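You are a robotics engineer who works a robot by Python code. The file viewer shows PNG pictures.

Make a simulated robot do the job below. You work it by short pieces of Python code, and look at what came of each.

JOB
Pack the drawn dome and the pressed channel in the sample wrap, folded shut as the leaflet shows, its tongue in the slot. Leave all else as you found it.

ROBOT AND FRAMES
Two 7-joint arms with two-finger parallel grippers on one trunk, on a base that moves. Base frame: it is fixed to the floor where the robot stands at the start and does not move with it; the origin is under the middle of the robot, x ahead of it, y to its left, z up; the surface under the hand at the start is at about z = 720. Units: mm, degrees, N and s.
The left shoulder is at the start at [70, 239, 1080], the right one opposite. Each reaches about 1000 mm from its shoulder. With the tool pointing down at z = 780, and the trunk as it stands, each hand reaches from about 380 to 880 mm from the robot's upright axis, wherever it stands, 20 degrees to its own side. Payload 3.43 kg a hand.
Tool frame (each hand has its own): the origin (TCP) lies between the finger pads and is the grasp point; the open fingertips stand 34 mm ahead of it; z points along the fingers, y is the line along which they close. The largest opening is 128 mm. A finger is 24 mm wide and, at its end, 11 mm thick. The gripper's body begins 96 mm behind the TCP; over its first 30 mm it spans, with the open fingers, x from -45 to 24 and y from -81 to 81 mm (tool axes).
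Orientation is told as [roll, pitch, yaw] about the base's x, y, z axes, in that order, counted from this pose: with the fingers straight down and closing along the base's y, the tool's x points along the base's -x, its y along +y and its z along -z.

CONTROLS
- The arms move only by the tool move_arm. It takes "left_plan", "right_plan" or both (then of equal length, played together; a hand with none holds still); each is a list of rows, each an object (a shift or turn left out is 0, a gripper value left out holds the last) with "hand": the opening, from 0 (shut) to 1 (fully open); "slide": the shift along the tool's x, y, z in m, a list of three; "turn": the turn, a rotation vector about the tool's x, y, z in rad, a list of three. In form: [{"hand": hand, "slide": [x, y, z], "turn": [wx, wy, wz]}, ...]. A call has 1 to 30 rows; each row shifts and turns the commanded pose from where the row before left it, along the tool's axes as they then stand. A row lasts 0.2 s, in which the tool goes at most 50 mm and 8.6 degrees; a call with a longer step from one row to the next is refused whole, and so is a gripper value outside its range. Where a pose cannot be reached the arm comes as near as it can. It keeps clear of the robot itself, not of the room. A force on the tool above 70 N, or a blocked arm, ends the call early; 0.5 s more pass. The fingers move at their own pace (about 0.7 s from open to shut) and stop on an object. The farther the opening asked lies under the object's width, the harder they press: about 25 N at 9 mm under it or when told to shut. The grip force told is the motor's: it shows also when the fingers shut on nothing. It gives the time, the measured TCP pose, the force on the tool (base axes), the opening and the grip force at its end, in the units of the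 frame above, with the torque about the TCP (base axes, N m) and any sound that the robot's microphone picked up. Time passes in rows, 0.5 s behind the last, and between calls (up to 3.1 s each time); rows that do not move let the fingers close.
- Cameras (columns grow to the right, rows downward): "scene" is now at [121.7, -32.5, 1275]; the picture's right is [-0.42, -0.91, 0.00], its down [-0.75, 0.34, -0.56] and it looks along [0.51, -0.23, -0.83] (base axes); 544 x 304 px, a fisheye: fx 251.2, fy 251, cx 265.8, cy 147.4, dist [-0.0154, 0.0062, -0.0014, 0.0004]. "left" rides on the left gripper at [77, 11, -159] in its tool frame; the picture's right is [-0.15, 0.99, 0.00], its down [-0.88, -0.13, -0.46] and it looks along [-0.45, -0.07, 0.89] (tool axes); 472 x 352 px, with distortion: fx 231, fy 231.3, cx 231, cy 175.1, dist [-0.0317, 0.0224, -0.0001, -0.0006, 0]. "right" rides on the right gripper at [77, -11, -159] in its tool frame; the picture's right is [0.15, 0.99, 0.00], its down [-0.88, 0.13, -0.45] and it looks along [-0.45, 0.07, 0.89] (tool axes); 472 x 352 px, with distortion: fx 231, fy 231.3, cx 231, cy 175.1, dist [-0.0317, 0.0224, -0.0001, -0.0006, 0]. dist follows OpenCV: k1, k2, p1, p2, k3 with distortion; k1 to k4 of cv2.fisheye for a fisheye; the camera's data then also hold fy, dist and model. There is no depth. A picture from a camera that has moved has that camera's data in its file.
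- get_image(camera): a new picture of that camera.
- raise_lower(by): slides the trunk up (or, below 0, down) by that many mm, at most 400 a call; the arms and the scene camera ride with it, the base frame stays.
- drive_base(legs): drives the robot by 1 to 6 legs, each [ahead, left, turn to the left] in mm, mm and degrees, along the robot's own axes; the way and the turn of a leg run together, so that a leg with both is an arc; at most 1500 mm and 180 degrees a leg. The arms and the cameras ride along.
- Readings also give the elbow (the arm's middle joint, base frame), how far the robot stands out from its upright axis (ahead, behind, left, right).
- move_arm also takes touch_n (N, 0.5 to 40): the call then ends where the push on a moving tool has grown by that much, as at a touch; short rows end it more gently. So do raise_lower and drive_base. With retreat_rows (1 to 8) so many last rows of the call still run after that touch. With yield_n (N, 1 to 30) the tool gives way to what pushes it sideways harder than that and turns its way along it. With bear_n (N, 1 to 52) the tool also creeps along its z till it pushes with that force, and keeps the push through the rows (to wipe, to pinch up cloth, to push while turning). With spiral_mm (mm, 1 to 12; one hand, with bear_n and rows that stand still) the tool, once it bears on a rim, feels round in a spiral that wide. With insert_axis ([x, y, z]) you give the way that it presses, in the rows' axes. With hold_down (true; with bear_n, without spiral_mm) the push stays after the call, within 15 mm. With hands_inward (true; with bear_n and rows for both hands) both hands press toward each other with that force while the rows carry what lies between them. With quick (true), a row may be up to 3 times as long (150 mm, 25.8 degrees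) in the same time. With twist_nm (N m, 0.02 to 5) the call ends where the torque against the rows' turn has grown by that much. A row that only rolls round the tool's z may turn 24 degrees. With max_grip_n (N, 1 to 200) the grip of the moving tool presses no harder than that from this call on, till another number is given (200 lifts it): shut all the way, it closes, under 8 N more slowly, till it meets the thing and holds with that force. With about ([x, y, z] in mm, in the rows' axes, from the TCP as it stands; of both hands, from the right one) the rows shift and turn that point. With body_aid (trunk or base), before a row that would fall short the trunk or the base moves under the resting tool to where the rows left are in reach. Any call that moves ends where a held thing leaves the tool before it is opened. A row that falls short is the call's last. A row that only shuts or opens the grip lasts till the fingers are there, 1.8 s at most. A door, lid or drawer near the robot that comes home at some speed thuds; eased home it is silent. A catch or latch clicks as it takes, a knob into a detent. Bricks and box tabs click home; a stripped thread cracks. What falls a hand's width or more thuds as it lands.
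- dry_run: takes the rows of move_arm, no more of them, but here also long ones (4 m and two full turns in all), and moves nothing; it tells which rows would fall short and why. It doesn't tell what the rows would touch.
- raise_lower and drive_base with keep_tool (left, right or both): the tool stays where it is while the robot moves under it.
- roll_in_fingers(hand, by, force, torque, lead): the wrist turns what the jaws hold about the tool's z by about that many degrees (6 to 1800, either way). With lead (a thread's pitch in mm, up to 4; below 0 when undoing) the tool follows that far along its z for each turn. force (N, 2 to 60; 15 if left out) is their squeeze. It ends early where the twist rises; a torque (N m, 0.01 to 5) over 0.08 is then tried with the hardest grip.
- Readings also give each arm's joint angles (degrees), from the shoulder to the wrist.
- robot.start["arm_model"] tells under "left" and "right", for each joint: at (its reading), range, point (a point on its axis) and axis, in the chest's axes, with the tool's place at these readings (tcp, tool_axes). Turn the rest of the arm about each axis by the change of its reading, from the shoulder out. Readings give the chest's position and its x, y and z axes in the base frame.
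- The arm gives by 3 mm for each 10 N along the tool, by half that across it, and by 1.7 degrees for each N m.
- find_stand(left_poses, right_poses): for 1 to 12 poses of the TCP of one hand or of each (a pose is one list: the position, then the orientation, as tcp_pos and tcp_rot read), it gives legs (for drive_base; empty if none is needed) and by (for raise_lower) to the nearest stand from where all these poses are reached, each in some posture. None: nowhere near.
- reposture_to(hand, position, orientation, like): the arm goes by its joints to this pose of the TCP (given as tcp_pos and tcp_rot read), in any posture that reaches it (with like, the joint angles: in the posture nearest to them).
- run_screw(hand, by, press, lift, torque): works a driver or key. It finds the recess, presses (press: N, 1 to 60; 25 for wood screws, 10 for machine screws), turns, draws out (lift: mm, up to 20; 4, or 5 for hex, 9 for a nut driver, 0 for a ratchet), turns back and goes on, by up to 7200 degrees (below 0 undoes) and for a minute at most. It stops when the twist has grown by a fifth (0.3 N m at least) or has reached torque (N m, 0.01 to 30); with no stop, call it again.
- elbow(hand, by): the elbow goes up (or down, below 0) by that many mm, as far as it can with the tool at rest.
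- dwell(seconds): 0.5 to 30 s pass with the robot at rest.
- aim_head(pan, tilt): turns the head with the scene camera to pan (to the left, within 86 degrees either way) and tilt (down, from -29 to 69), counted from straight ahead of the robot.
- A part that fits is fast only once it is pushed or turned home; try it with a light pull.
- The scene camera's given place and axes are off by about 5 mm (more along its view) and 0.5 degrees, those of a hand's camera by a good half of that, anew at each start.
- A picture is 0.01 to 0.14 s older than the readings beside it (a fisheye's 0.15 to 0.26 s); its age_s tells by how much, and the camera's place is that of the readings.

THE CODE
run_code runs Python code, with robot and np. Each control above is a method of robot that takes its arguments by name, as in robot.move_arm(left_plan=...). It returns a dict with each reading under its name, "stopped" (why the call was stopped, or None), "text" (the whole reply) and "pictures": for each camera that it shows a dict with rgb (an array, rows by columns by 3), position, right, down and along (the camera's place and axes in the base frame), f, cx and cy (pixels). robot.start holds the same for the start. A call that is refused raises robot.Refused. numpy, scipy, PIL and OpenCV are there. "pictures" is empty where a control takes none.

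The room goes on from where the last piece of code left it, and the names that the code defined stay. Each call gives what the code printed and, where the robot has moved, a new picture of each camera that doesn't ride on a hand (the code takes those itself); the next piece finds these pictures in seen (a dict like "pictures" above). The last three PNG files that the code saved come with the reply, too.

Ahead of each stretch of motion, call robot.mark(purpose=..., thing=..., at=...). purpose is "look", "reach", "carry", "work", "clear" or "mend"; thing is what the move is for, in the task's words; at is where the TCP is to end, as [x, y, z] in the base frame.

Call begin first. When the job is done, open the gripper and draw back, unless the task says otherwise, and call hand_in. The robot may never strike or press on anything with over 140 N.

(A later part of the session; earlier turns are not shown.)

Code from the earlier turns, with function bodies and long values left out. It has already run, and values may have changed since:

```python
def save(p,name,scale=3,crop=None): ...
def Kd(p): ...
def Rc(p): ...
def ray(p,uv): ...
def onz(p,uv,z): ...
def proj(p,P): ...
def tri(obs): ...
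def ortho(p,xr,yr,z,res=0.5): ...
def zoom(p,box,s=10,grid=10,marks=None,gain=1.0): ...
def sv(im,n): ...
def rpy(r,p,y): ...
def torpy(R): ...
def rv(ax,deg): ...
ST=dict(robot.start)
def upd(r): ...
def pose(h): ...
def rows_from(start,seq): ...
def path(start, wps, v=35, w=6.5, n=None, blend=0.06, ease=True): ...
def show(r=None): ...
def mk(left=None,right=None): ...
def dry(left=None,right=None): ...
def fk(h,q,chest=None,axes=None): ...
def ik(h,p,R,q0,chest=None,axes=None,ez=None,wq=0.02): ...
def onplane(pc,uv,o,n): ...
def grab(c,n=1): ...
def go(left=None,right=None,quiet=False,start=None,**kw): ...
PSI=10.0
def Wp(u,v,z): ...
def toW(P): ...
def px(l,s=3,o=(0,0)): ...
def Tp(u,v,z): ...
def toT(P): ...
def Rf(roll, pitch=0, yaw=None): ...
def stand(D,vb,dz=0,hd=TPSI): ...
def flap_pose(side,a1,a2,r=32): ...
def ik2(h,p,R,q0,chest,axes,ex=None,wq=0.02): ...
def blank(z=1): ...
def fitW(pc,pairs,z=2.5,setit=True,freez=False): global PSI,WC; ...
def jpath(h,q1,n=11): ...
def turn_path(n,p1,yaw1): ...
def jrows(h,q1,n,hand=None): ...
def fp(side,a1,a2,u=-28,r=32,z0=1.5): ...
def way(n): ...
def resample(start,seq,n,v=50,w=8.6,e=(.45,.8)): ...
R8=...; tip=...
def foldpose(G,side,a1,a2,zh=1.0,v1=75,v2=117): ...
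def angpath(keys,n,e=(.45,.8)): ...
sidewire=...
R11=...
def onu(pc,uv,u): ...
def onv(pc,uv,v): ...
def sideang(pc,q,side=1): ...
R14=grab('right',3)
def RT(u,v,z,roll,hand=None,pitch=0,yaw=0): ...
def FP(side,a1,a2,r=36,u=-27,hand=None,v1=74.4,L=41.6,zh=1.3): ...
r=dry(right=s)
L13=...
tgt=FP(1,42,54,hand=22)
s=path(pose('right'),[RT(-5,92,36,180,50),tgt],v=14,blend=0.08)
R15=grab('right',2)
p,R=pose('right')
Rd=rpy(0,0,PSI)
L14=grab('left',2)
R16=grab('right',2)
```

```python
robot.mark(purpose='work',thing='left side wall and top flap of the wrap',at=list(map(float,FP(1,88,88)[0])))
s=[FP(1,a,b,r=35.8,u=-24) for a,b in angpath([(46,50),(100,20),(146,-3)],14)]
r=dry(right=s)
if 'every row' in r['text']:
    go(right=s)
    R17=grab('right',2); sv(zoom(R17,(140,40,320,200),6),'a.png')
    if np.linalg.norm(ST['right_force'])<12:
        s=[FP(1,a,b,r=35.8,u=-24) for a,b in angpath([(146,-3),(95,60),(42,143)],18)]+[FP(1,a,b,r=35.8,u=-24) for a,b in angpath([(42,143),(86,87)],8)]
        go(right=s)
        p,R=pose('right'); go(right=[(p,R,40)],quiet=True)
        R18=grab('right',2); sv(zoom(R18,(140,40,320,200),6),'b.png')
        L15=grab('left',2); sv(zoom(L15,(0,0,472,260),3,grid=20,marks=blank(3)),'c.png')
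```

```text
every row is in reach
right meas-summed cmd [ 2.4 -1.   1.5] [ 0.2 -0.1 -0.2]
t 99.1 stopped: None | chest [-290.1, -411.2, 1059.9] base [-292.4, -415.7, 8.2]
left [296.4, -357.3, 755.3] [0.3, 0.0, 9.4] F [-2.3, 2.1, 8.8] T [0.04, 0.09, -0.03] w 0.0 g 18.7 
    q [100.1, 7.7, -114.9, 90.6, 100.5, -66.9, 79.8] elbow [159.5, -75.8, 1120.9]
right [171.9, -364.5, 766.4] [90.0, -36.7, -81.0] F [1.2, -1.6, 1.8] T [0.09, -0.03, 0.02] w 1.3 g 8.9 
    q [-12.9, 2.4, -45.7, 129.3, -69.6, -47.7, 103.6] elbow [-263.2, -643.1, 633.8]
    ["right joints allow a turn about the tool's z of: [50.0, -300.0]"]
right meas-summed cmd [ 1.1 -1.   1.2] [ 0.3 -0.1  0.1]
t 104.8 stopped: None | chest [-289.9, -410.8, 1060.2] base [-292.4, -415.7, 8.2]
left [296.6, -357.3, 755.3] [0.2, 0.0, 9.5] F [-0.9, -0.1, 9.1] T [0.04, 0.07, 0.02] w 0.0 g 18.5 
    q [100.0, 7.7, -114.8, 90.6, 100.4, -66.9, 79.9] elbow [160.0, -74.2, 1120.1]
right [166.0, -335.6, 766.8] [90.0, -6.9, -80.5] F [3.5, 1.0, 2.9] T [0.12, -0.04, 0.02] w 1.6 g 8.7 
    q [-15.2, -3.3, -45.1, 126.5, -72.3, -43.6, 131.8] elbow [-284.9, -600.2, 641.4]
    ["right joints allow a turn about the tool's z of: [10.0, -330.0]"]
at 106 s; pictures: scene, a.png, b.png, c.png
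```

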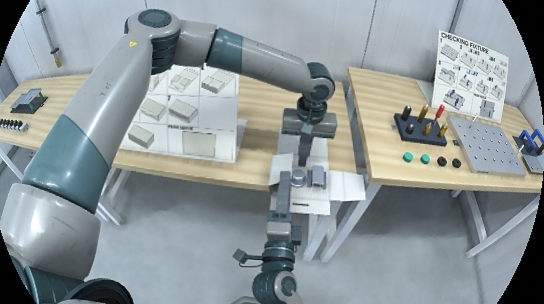

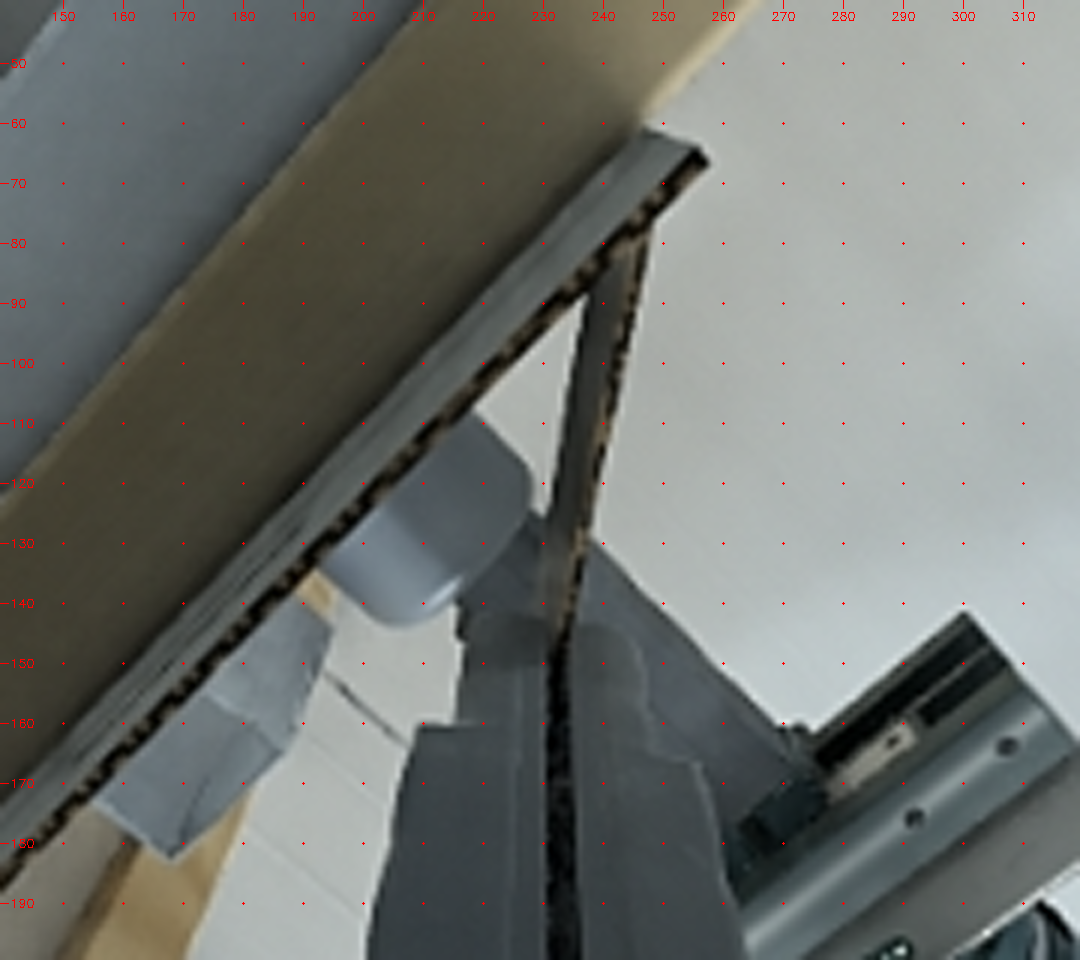

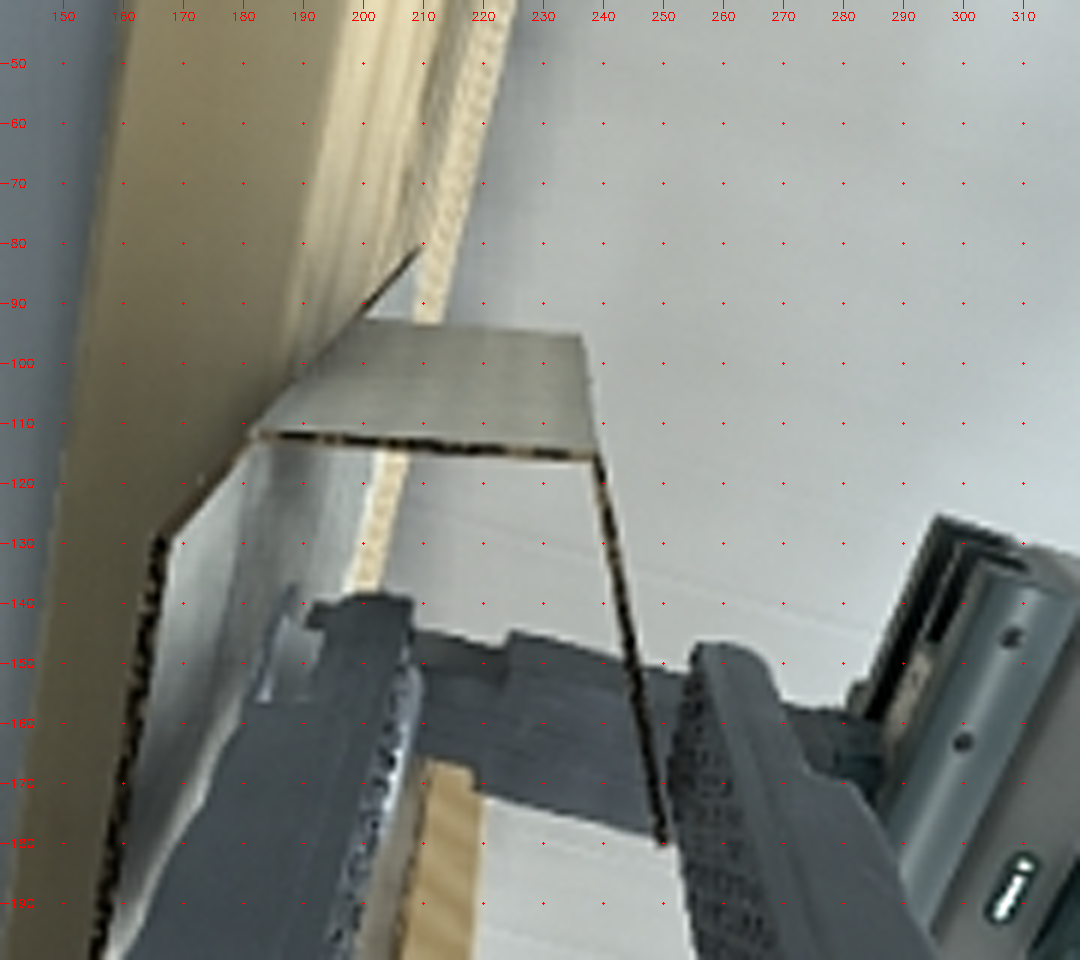

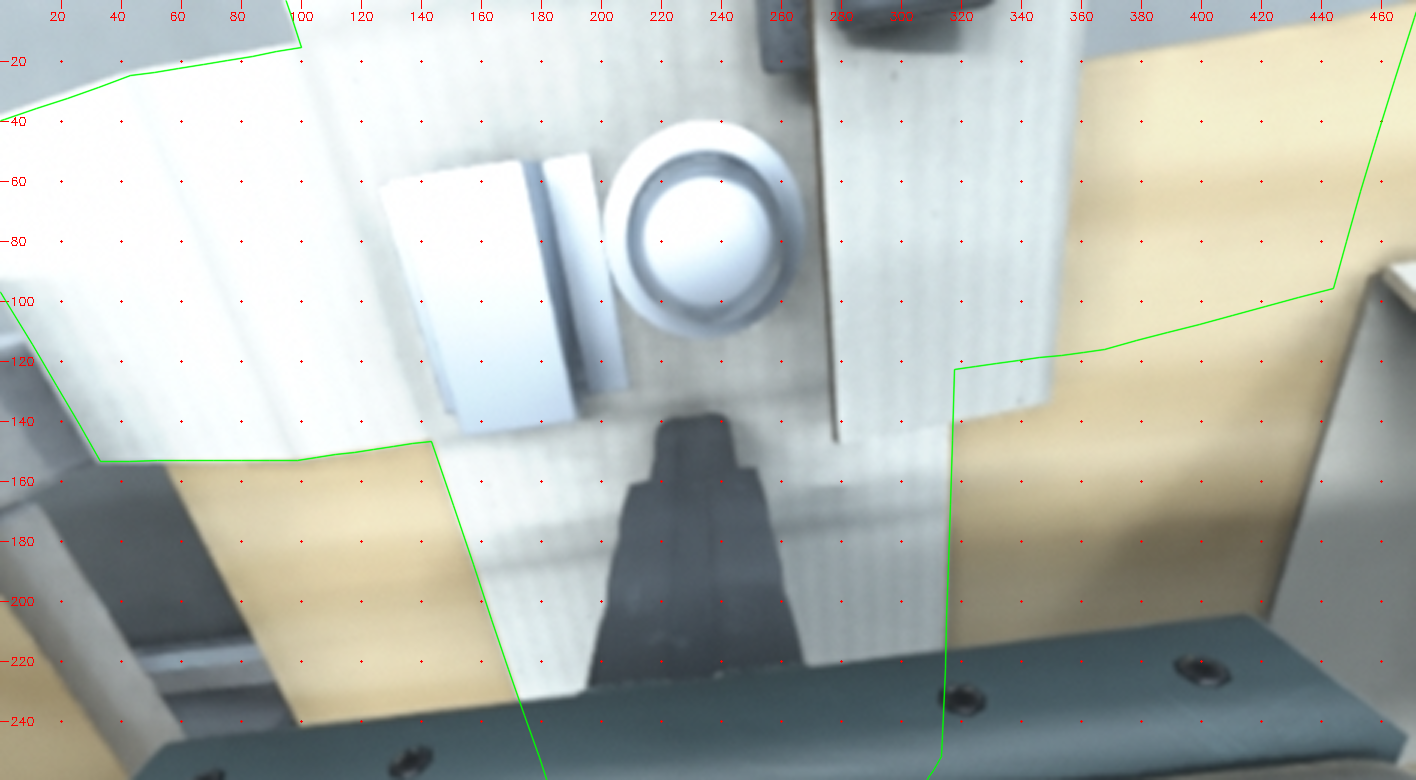

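```python
sideang(R18,[(182.3,111.8),(238.8,115.7),(249.5,180.5)])
s=path(pose('right'),[FP(1,68,70,r=35.8,u=-26,hand=50)],w=7.5,v=14)
go(right=s+[s[-1]],quiet=True)
R19=grab('right',3); sv(zoom(R19,(140,40,320,200),6),'b.png')
```

```text
[-48.5  73.7   1.5] [-48.5  81.8  41.7] [-40.5  29.1  67.3]
wall 78.6 flap 75.5  len 41.0 58.6
at 108 s; pictures: scene, b.png
```

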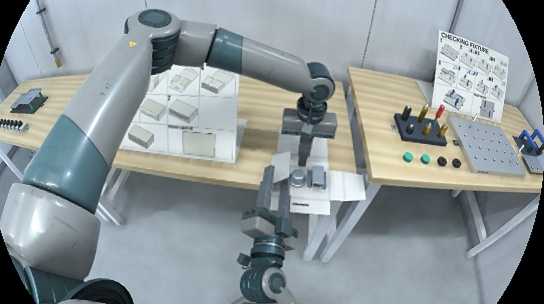

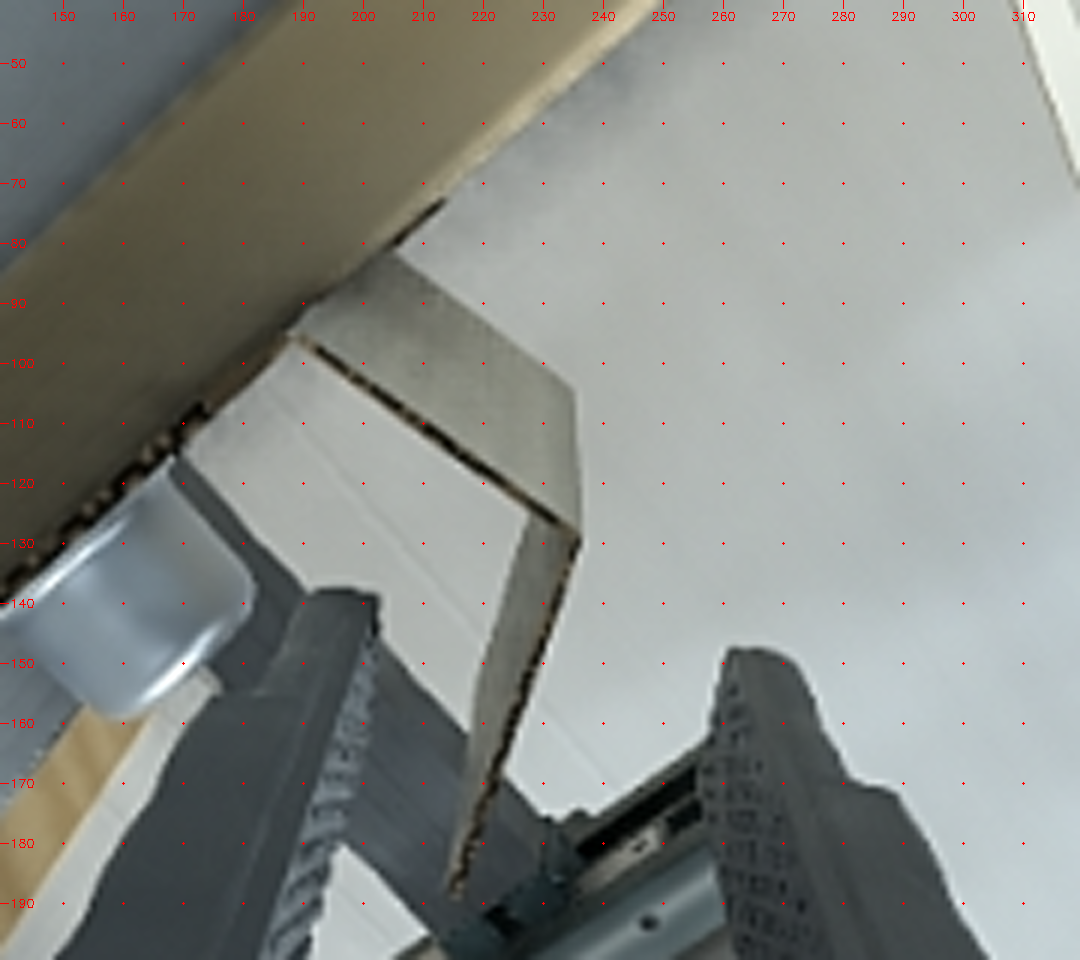

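```python
sideang(R19,[(188.3,95.3),(235.5,128.5),(215,189)])
print(tip('right'))
```

```text
[-48.5  74.8   2.9] [-48.5  85.7  42.6] [-40.5  36.   75.9]
wall 74.7 flap 71.5  len 41.1 59.8
[-25.8  63.6  62.6]
at 108 s; pictures: none, as the robot has not moved
```

```python
robot.mark(purpose='work',thing='pressed channel (nudge to the middle)',at=list(map(float,RT(24,-51.5,21,270)[0])))
t=tip('right')
s=path(pose('right'),[RT(-64,t[1],t[2],228,50),RT(-60,-10,48,250,0),RT(-40,-80,24,270,0),RT(24,-79,21,270,0)],v=20,blend=0.035)
s2=path(s[-1],[RT(24,-51.5,21,270,0)],v=9)
r=dry(right=s+s2)
if 'every row' in r['text']:
    go(right=s+s2); print(tip('right'))
    L16=grab('left',2); sv(zoom(L16,(0,0,472,260),3,grid=20,marks=blank(3)),'a.png')
    robot.mark(purpose='reach',thing='right side flap of the wrap',at=list(map(float,FP(-1,0,0)[0])))
    s=path(pose('right'),[RT(5,-85,24,270,0),RT(-62,-140,22,270,0),RT(-68,-152,1,270,20),RT(-52,-152,1,270,20)],v=18,blend=0.035)
    s2=path(s[-1],[FP(-1,0,0,hand=20,u=-28)],v=10)
    r=dry(right=s+s2+[FP(-1,a,b) for a,b in ((50,0),(100,0),(146,-3),(95,60),(42,146),(74,72))])
    if 'every row' in r['text']:
        go(right=s+s2+[s2[-1]]); print(tip('right'))
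        R20=grab('right',2); sv(zoom(R20,(0,0,472,260),3,grid=20,marks=blank(1.5)),'b.png')
        L17=grab('left',2); sv(zoom(L17,(0,0,472,260),3,grid=20,marks=blank(3)),'c.png')
```

```text
every row is in reach
right meas-summed cmd [ 1.9 -2.2  1.1] [ 0.2 -0.2 -0. ]
t 113.0 stopped: None | chest [-289.8, -411.2, 1059.8] base [-292.4, -415.7, 8.2]
left [297.2, -356.8, 755.1] [0.3, 0.0, 9.5] F [-2.6, 1.9, 9.3] T [0.03, 0.05, 0.01] w 0.0 g 18.6 
    q [100.0, 7.7, -114.6, 90.6, 100.4, -67.1, 79.9] elbow [160.0, -74.2, 1120.1]
right [230.4, -421.7, 741.6] [90.2, 0.1, -80.9] F [-0.7, -0.1, 0.0] T [-0.01, -0.01, 0.04] w 0.0 g 0.0 
    q [-10.3, 7.8, -35.5, 127.2, -59.9, -42.0, 142.2] elbow [-231.5, -683.1, 636.1]
    ["right joints allow a turn about the tool's z of: [50.0, -360.0]"]
[ 24.5 -53.4  21.7]
every row is in reach
right meas-summed cmd [ 0.8 -1.8  0.5] [ 0.2 -0.3  0.2]
t 116.8 stopped: None | chest [-290.1, -411.6, 1060.3] base [-292.4, -415.7, 8.2]
left [297.2, -356.9, 755.1] [0.3, 0.0, 9.5] F [-1.9, 2.6, 9.3] T [0.05, 0.06, 0.0] w 0.0 g 18.5 
    q [99.9, 7.7, -114.6, 90.5, 100.3, -67.2, 79.8] elbow [160.0, -74.2, 1120.1]
right [193.2, -527.2, 721.1] [90.1, 0.0, -80.6] F [-0.3, -0.7, -0.2] T [-0.02, -0.02, -0.04] w 20.1 g 0.0 
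    q [-22.0, 19.3, -25.9, 132.9, -61.6, -34.7, 154.0] elbow [-296.1, -781.2, 669.4]
    ["right joints allow a turn about the tool's z of: [90.0, -350.0]"]
[ -29.1 -151.4    1.2]
at 117 s; pictures: scene, a.png, b.png, c.png
```

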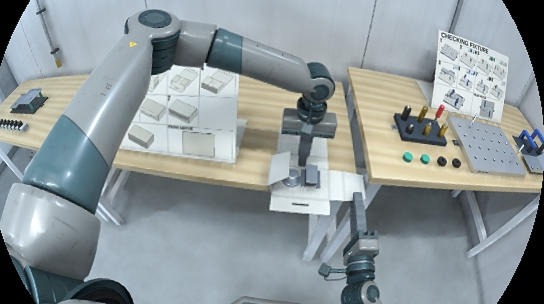

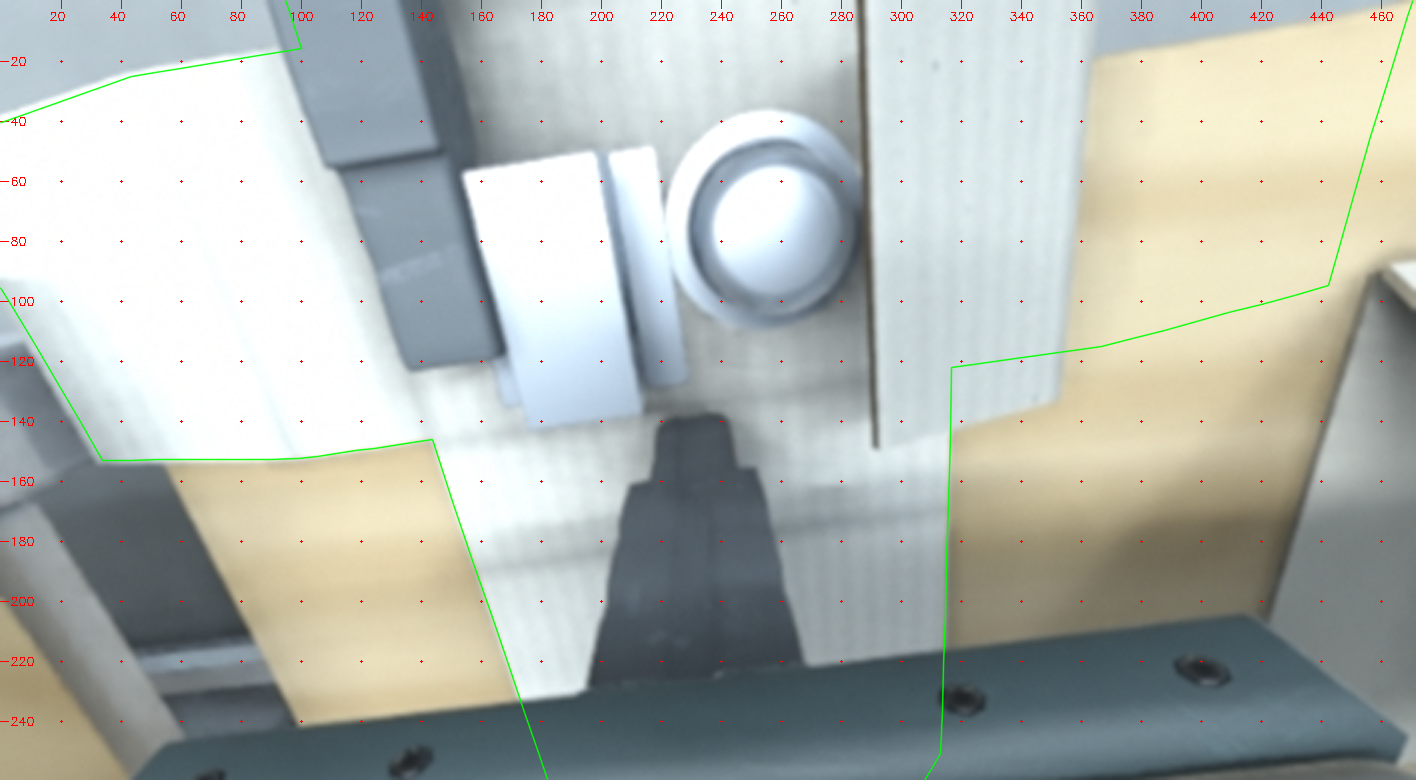

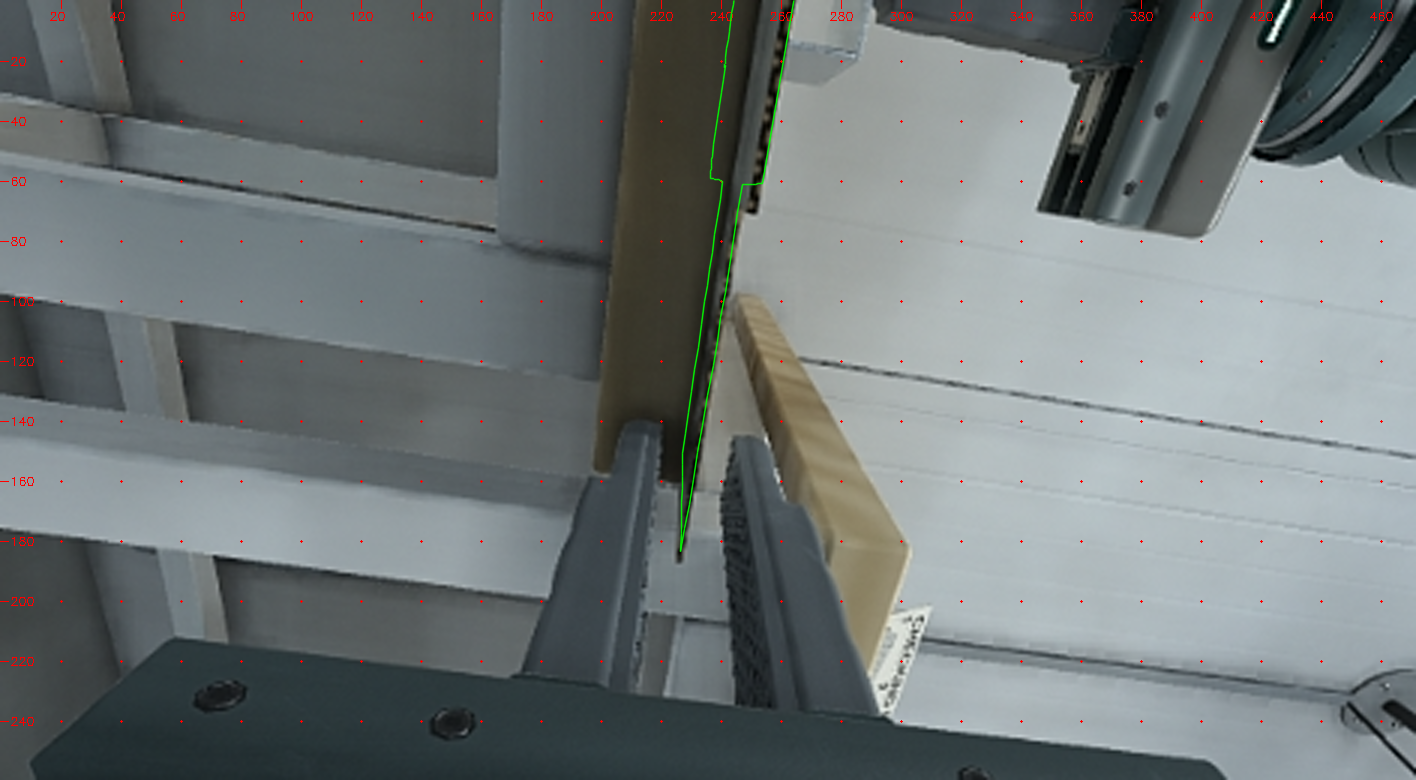

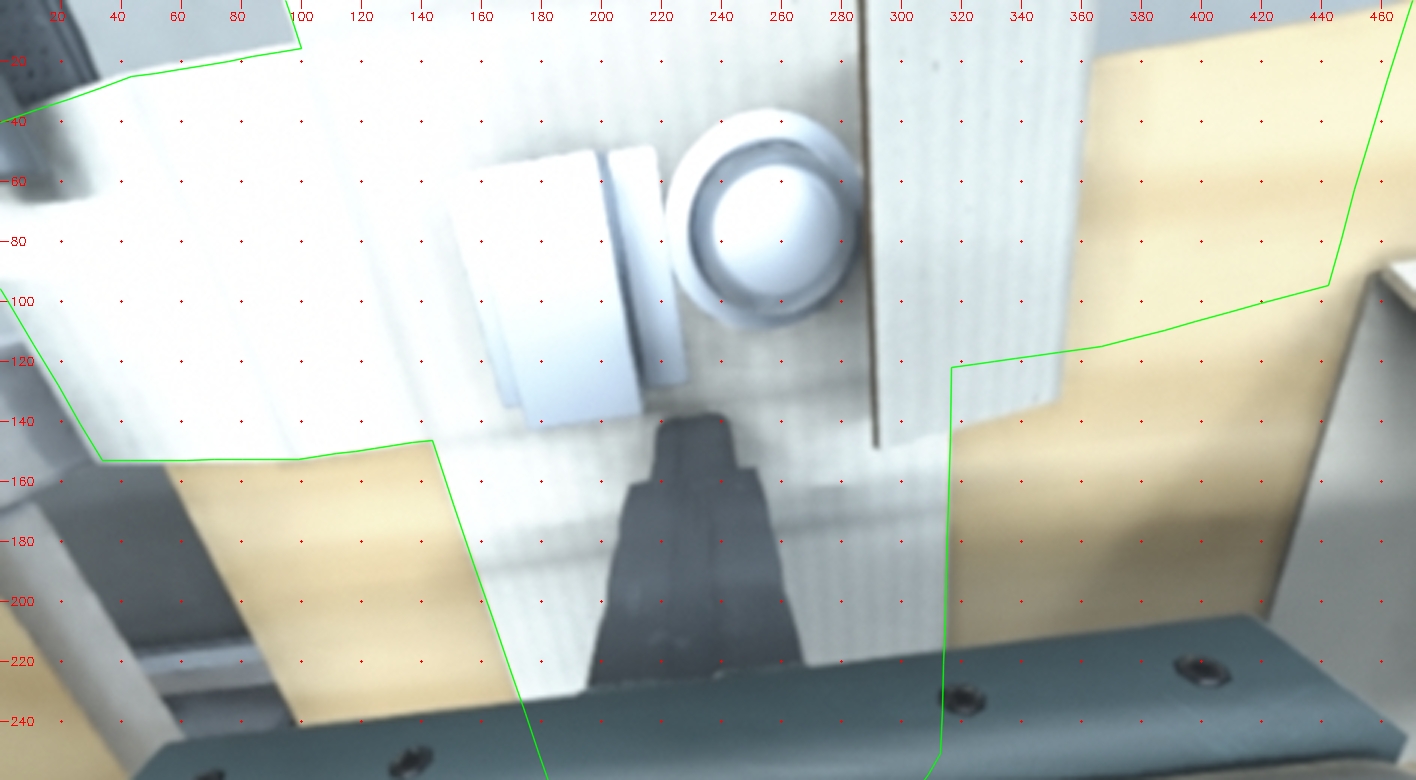

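```python
print('R18 fwL',onu(R18,(166.5,128.5),-93),'R16',onu(R16,(187,85),-93),'R17',onu(R17,(256.5,65.3),-93),'R11',onu(R11,(165.7,143.3),-93))
print('R20 fwR',onu(R20,(250.3,70.3),-93),'tip',onu(R20,(226,186.5),-40.5),'table corner',onu(R20,(198,156.5),-21),'bench',onu(R20,(302.5,181),-21))
print('R8',onu(R8,(253.5,66.5),-93))
sv(zoom(R20,(190,40,320,200),7),'a.png')
print('chan',toW(onz(L17,px([(463,171),(594,151),(640,414),(525,427)]),746.5)))
```

```text
R18 fwL [-93.   73.5   0.9] R16 [-93.   76.2   1.1] R17 [-93.   73.9   2.6] R11 [-93.   72.9   3.2]
R20 fwR [-93.  -79.6   0.8] tip [ -40.5 -179.1    1.7] table corner [ -21.  -161.9  -27.4] bench [ -21.  -173.    77.5]
R8 [-93.   74.6   1.1]
chan [[-17.4 -38.8  26.5]
 [-17.   -9.7  26.5]
 [ 42.5 -10.4  26.5]
 [ 41.7 -40.1  26.5]]
at 117 s; pictures: a.png
```

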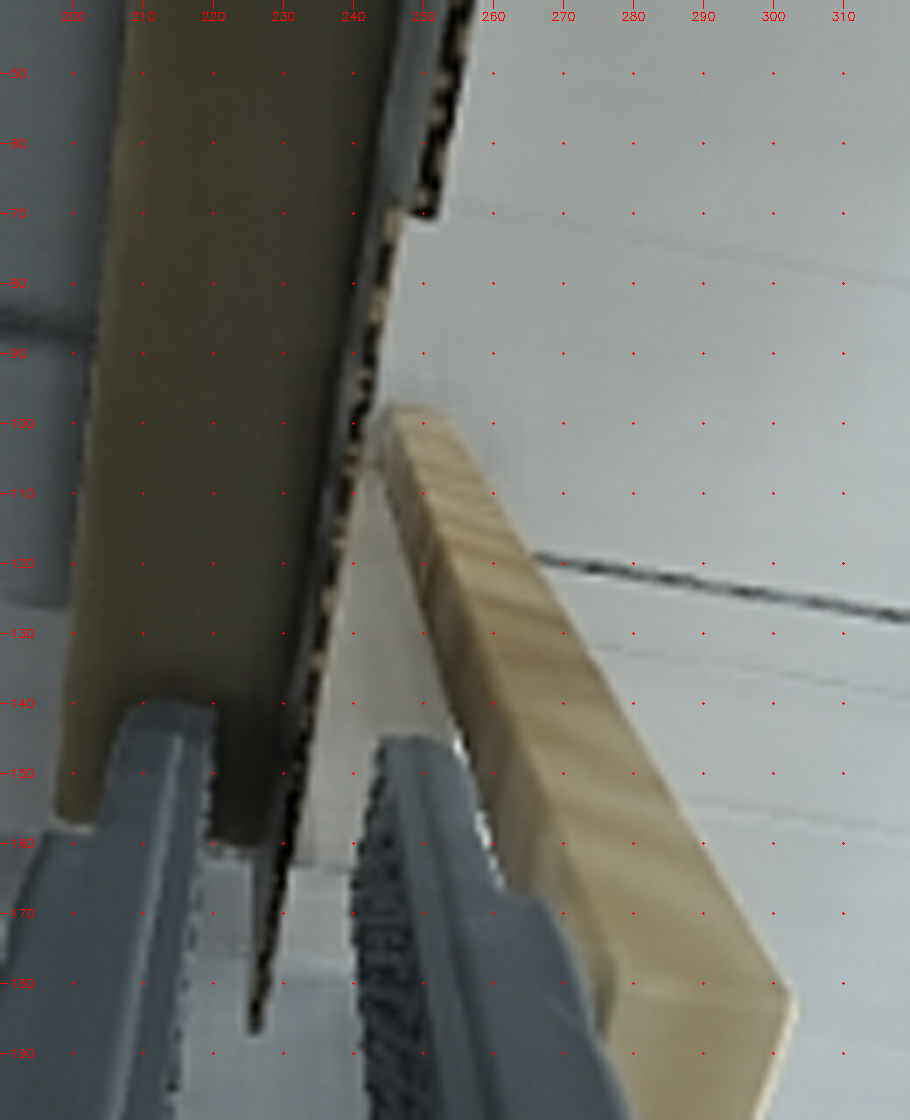

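```python
robot.mark(purpose='work',thing='right side wall and top flap of the wrap',at=list(map(float,FP(-1,74,74)[0])))
p,R=pose('right'); go(right=[(p,R,0)],max_grip_n=8,quiet=True); print(ST['right_grip_width'],tip('right'))
kw=dict(r=-tip('right')[1]-76.5-41.6,u=float(tip('right')[0]),v1=76.5)
s=[FP(-1,a,b,**kw) for a,b in angpath([(0,0),(144,0)],21)]
go(right=s); print(tip('right'))
R21=grab('right',2); sv(zoom(R21,(140,40,320,200),6),'a.png')
if np.linalg.norm(ST['right_force'])<12:
    s=[FP(-1,a,b,**kw) for a,b in angpath([(144,0),(95,60),(42,147)],18)]+[FP(-1,a,b,**kw) for a,b in angpath([(42,147),(73,73)],10)]
    go(right=s)
    p,R=pose('right'); go(right=[(p,R,34)],quiet=True)
    R22=grab('right',2); sv(zoom(R22,(140,40,320,200),6),'b.png')
    L18=grab('left',2); sv(zoom(L18,(0,0,472,260),3,grid=20,marks=blank(3)),'c.png')
```

```text
1.1 [ -29.1 -151.2    1.2]
right meas-summed cmd [ 1.2 -4.   1.4] [-0.2 -0.4 -0.2]
t 123.0 stopped: None | chest [-289.8, -411.7, 1060.3] base [-292.4, -415.7, 8.2]
left [296.5, -356.8, 755.5] [0.1, -0.4, 9.4] F [1.8, 1.9, 8.5] T [0.07, -0.01, -0.07] w 0.0 g 17.7 
    q [99.9, 7.8, -114.6, 90.8, 99.9, -67.0, 80.0] elbow [157.9, -74.7, 1120.2]
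right [172.8, -395.5, 765.6] [-90.1, -35.5, 98.8] F [-3.7, -3.2, 2.3] T [-0.04, -0.07, -0.01] w 1.1 g 14.8 
    q [6.8, 19.7, -67.2, 132.0, -67.7, -75.6, 9.2] elbow [-108.9, -744.8, 649.1]
    ["right joints allow a turn about the tool's z of: [180.0, -200.0]"]
[-28.2 -18.5  45.6]
right meas-summed cmd [-0.3 -2.3  1.1] [-0.1 -0.5 -0.3]
t 129.1 stopped: None | chest [-289.8, -411.5, 1060.3] base [-292.4, -415.7, 8.2]
left [296.5, -356.9, 755.5] [0.2, -0.4, 9.5] F [1.0, 2.8, 11.0] T [0.09, 0.04, -0.07] w 0.0 g 18.6 
    q [99.9, 7.8, -114.6, 90.7, 99.9, -67.0, 80.1] elbow [158.1, -74.7, 1120.3]
right [177.5, -436.4, 779.1] [-90.1, -34.1, 99.1] F [-2.2, -1.4, 3.4] T [-0.03, -0.18, 0.01] w 1.1 g 14.3 
    q [6.7, 26.1, -65.0, 137.4, -64.5, -75.4, 8.2] elbow [-102.2, -788.7, 665.2]
    ["right joints allow a turn about the tool's z of: [200.0, -200.0]"]
at 130 s; pictures: scene, a.png, b.png, c.png
```

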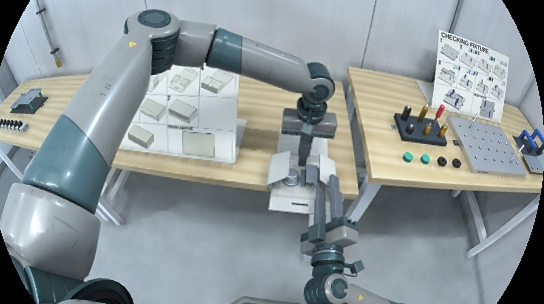

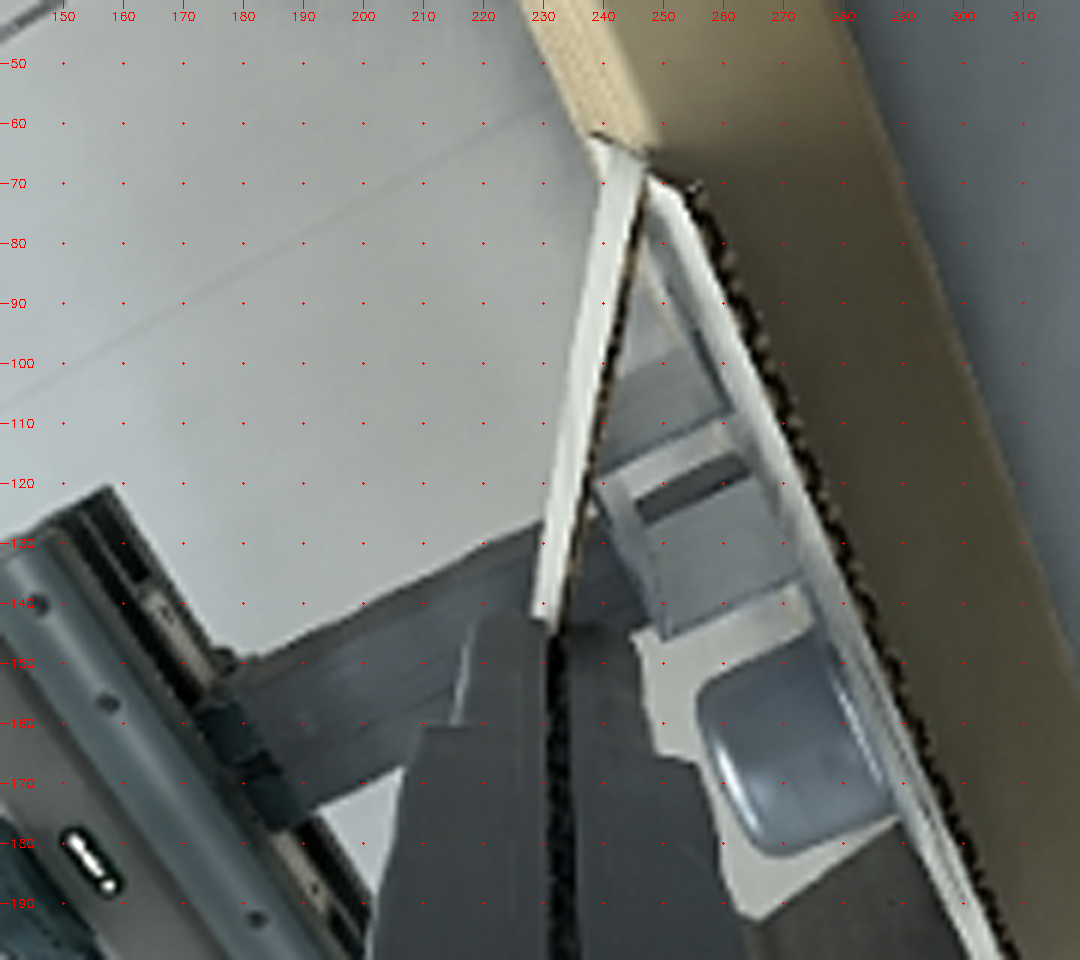

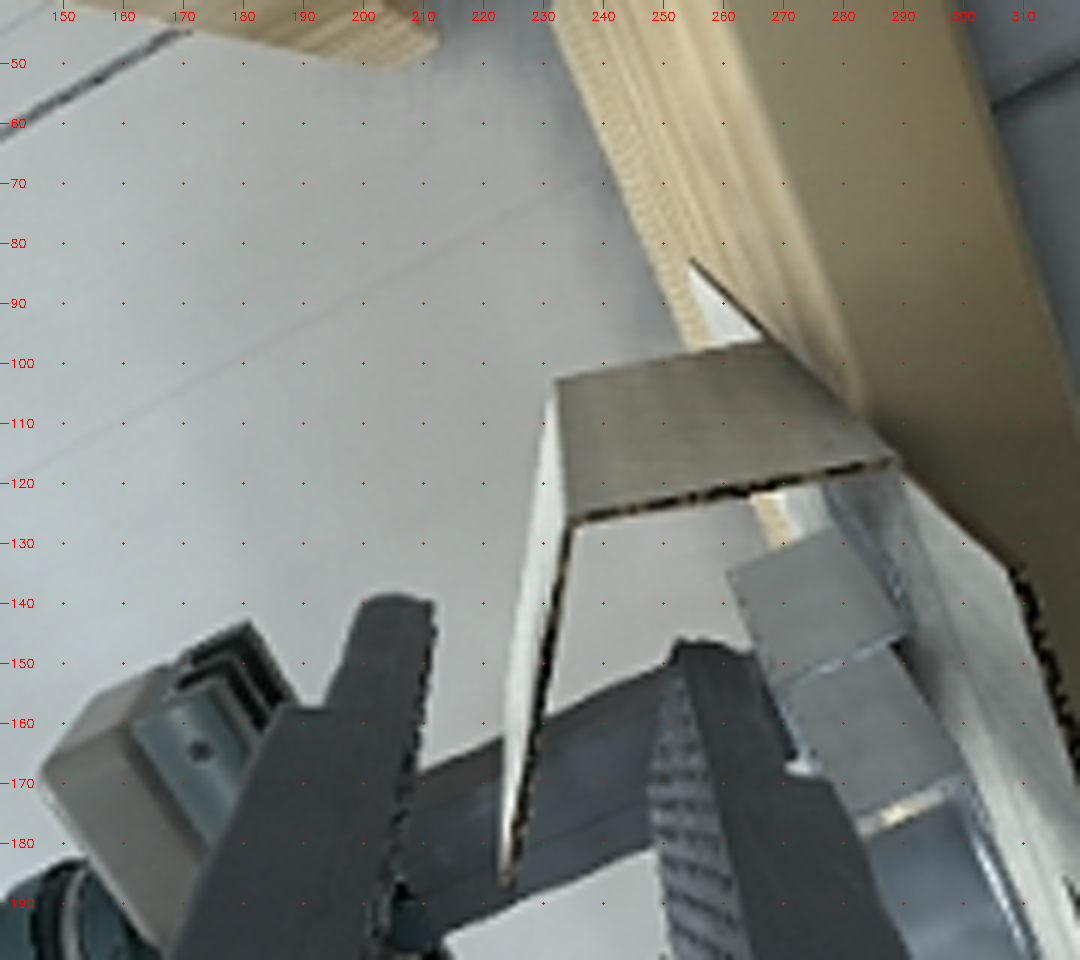

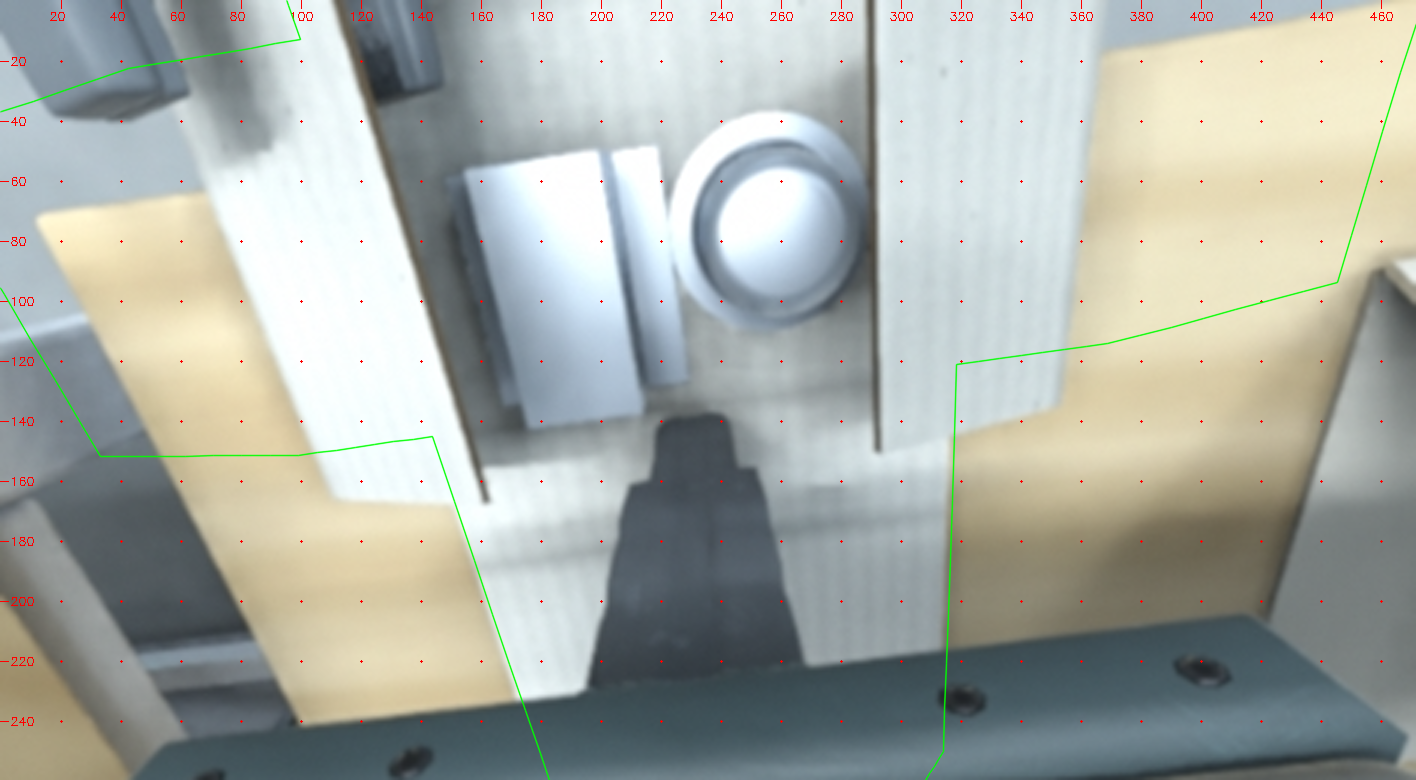

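```python
sideang(R22,[(288.3,116.3),(234.5,126),(224,187)],-1)
t=tip('right')
robot.mark(purpose='reach',thing='front wall of the wrap',at=list(map(float,RT(-72,0,-18,180)[0])))
s=path(pose('right'),[RT(-66,t[1],t[2],124,34),RT(-104,-25,20,160,34),RT(-104,-8,-19,180,34),RT(-72,-1,-19,180,34)],v=18,blend=0.03)
keys=[(-72,-3.5),(-70,12),(-61,28),(-50.7,40),(-36.7,43.5),(-24.8,34.6)]
r=dry(right=s+[RT(u,-1,z,180,34) for u,z in keys])
if 'every row' in r['text']:
    go(right=s+[s[-1]]); print(tip('right'))
    R23=grab('right',2); sv(zoom(R23,(0,0,472,260),3,grid=20,marks=blank(1.5)),'b.png')
```

```text
[-48.5 -75.1   1.6] [-48.5 -86.2  41. ] [-40.5 -38.   74.2]
wall 74.3 flap 71.2  len 41.0 58.6
every row is in reach
right meas-summed cmd [ 0.2 -1.7  1.7] [-0.  -0.  -0.3]
t 133.6 stopped: None | chest [-288.7, -410.9, 1059.3] base [-292.4, -415.7, 8.2]
left [296.5, -356.9, 755.5] [0.1, -0.4, 9.5] F [0.5, 2.2, 11.2] T [0.03, 0.04, -0.02] w 0.0 g 18.5 
    q [99.9, 7.8, -114.6, 90.7, 99.9, -67.0, 80.1] elbow [159.7, -75.3, 1119.4]
right [123.9, -384.3, 702.3] [-119.8, -89.6, 128.7] F [-0.1, -1.0, -1.3] T [-0.04, 0.02, 0.03] w 34.2 g 0.1 
    q [-3.4, 18.6, -66.9, 123.9, -80.1, -69.1, 73.3] elbow [-185.1, -745.1, 644.5]
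    ["right joints allow a turn about the tool's z of: [100.0, -250.0]"]
[-74.7   0.4 -17.6]
at 134 s; pictures: scene, b.png
```

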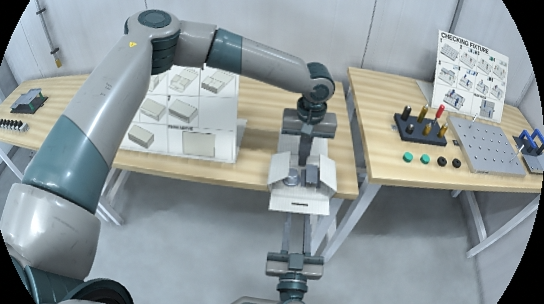

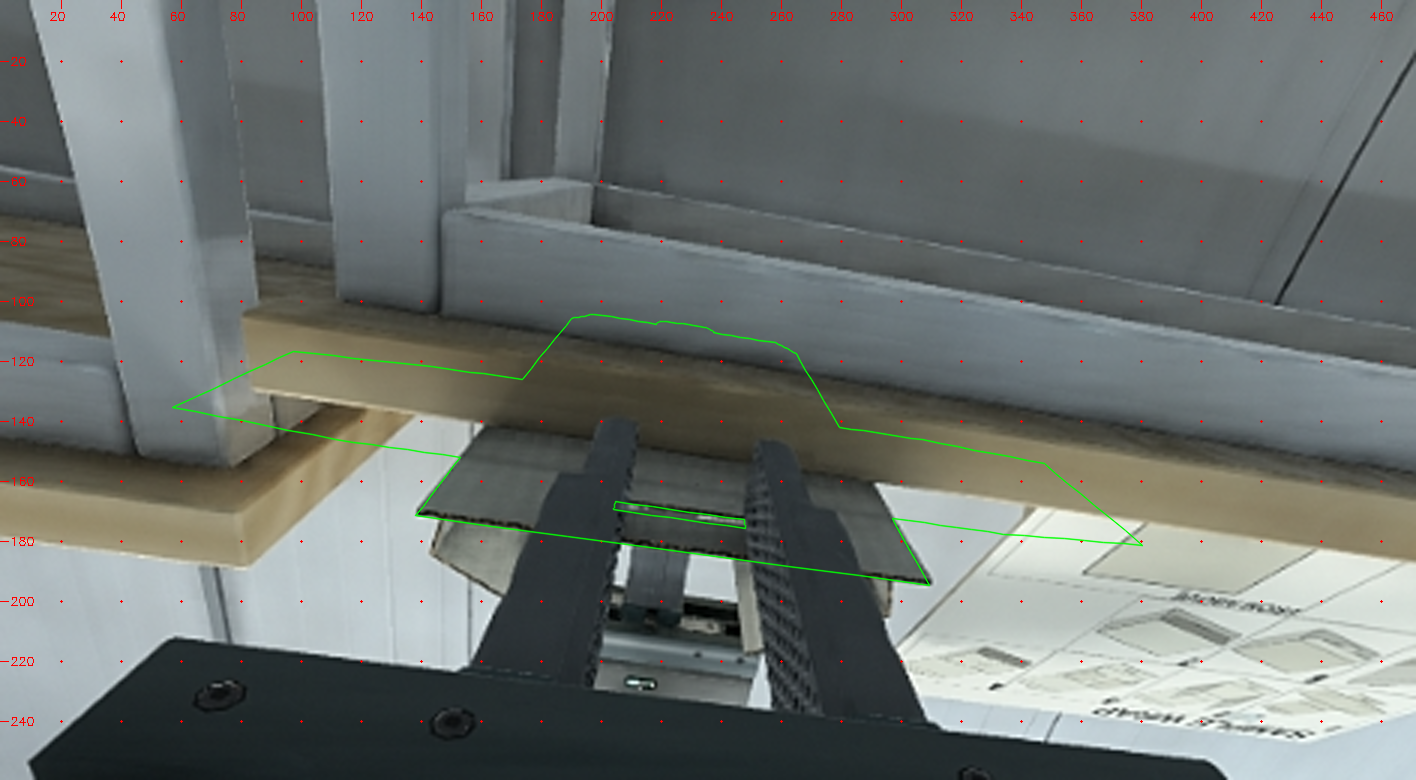

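```python
robot.mark(purpose='work',thing='front wall of the wrap',at=list(map(float,RT(-25,0,35,180)[0])))
s=path(pose('right'),[RT(u,0,z,180,48) for u,z in keys],v=6,blend=0.025)
print(len(s))
go(right=s,touch_n=3); print(tip('right'))
L19=grab('left',2); sv(zoom(L19,(0,0,472,260),3,grid=20),'a.png')
R24=grab('right',2); sv(zoom(R24,(0,0,472,260),3,grid=20),'b.png')
S6=grab('scene',3); sv(zoom(S6,(240,110,370,240),7),'c.png')
```

```text
18
right meas-summed cmd [0. 0. 0.] [0. 0. 0.]
t 137.8 stopped: stopped in row 17 (right hand): the force on the tool changed by as much as was asked; the commanded pose now lies on the row's line, as far along as the tool got | chest [-288.5, -410.8, 1059.0] base [-292.4, -415.7, 8.2]
left [296.6, -356.9, 755.5] [0.1, -0.3, 9.5] F [-0.7, 2.5, 10.6] T [0.06, 0.04, -0.01] w 0.0 g 18.1 
    q [99.9, 7.8, -114.5, 90.7, 99.9, -67.1, 80.1] elbow [157.7, -72.7, 1120.8]
right [163.4, -377.5, 760.9] [93.2, -89.9, -83.8] F [-0.9, 0.5, -1.0] T [0.0, 0.04, -0.02] w 48.2 g 0.1 
    q [2.1, 16.2, -63.8, 130.8, -69.8, -70.3, 61.7] elbow [-147.0, -722.2, 640.9]
    ["right joints allow a turn about the tool's z of: [120.0, -250.0]", "stopped in row 17 (right hand): the force on the tool changed by as much as was asked; the commanded pose now lies on the row's line, as far along as the tool got"]
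[-34.6   1.1  40.9]
at 138 s; pictures: scene, a.png, b.png, c.png
```

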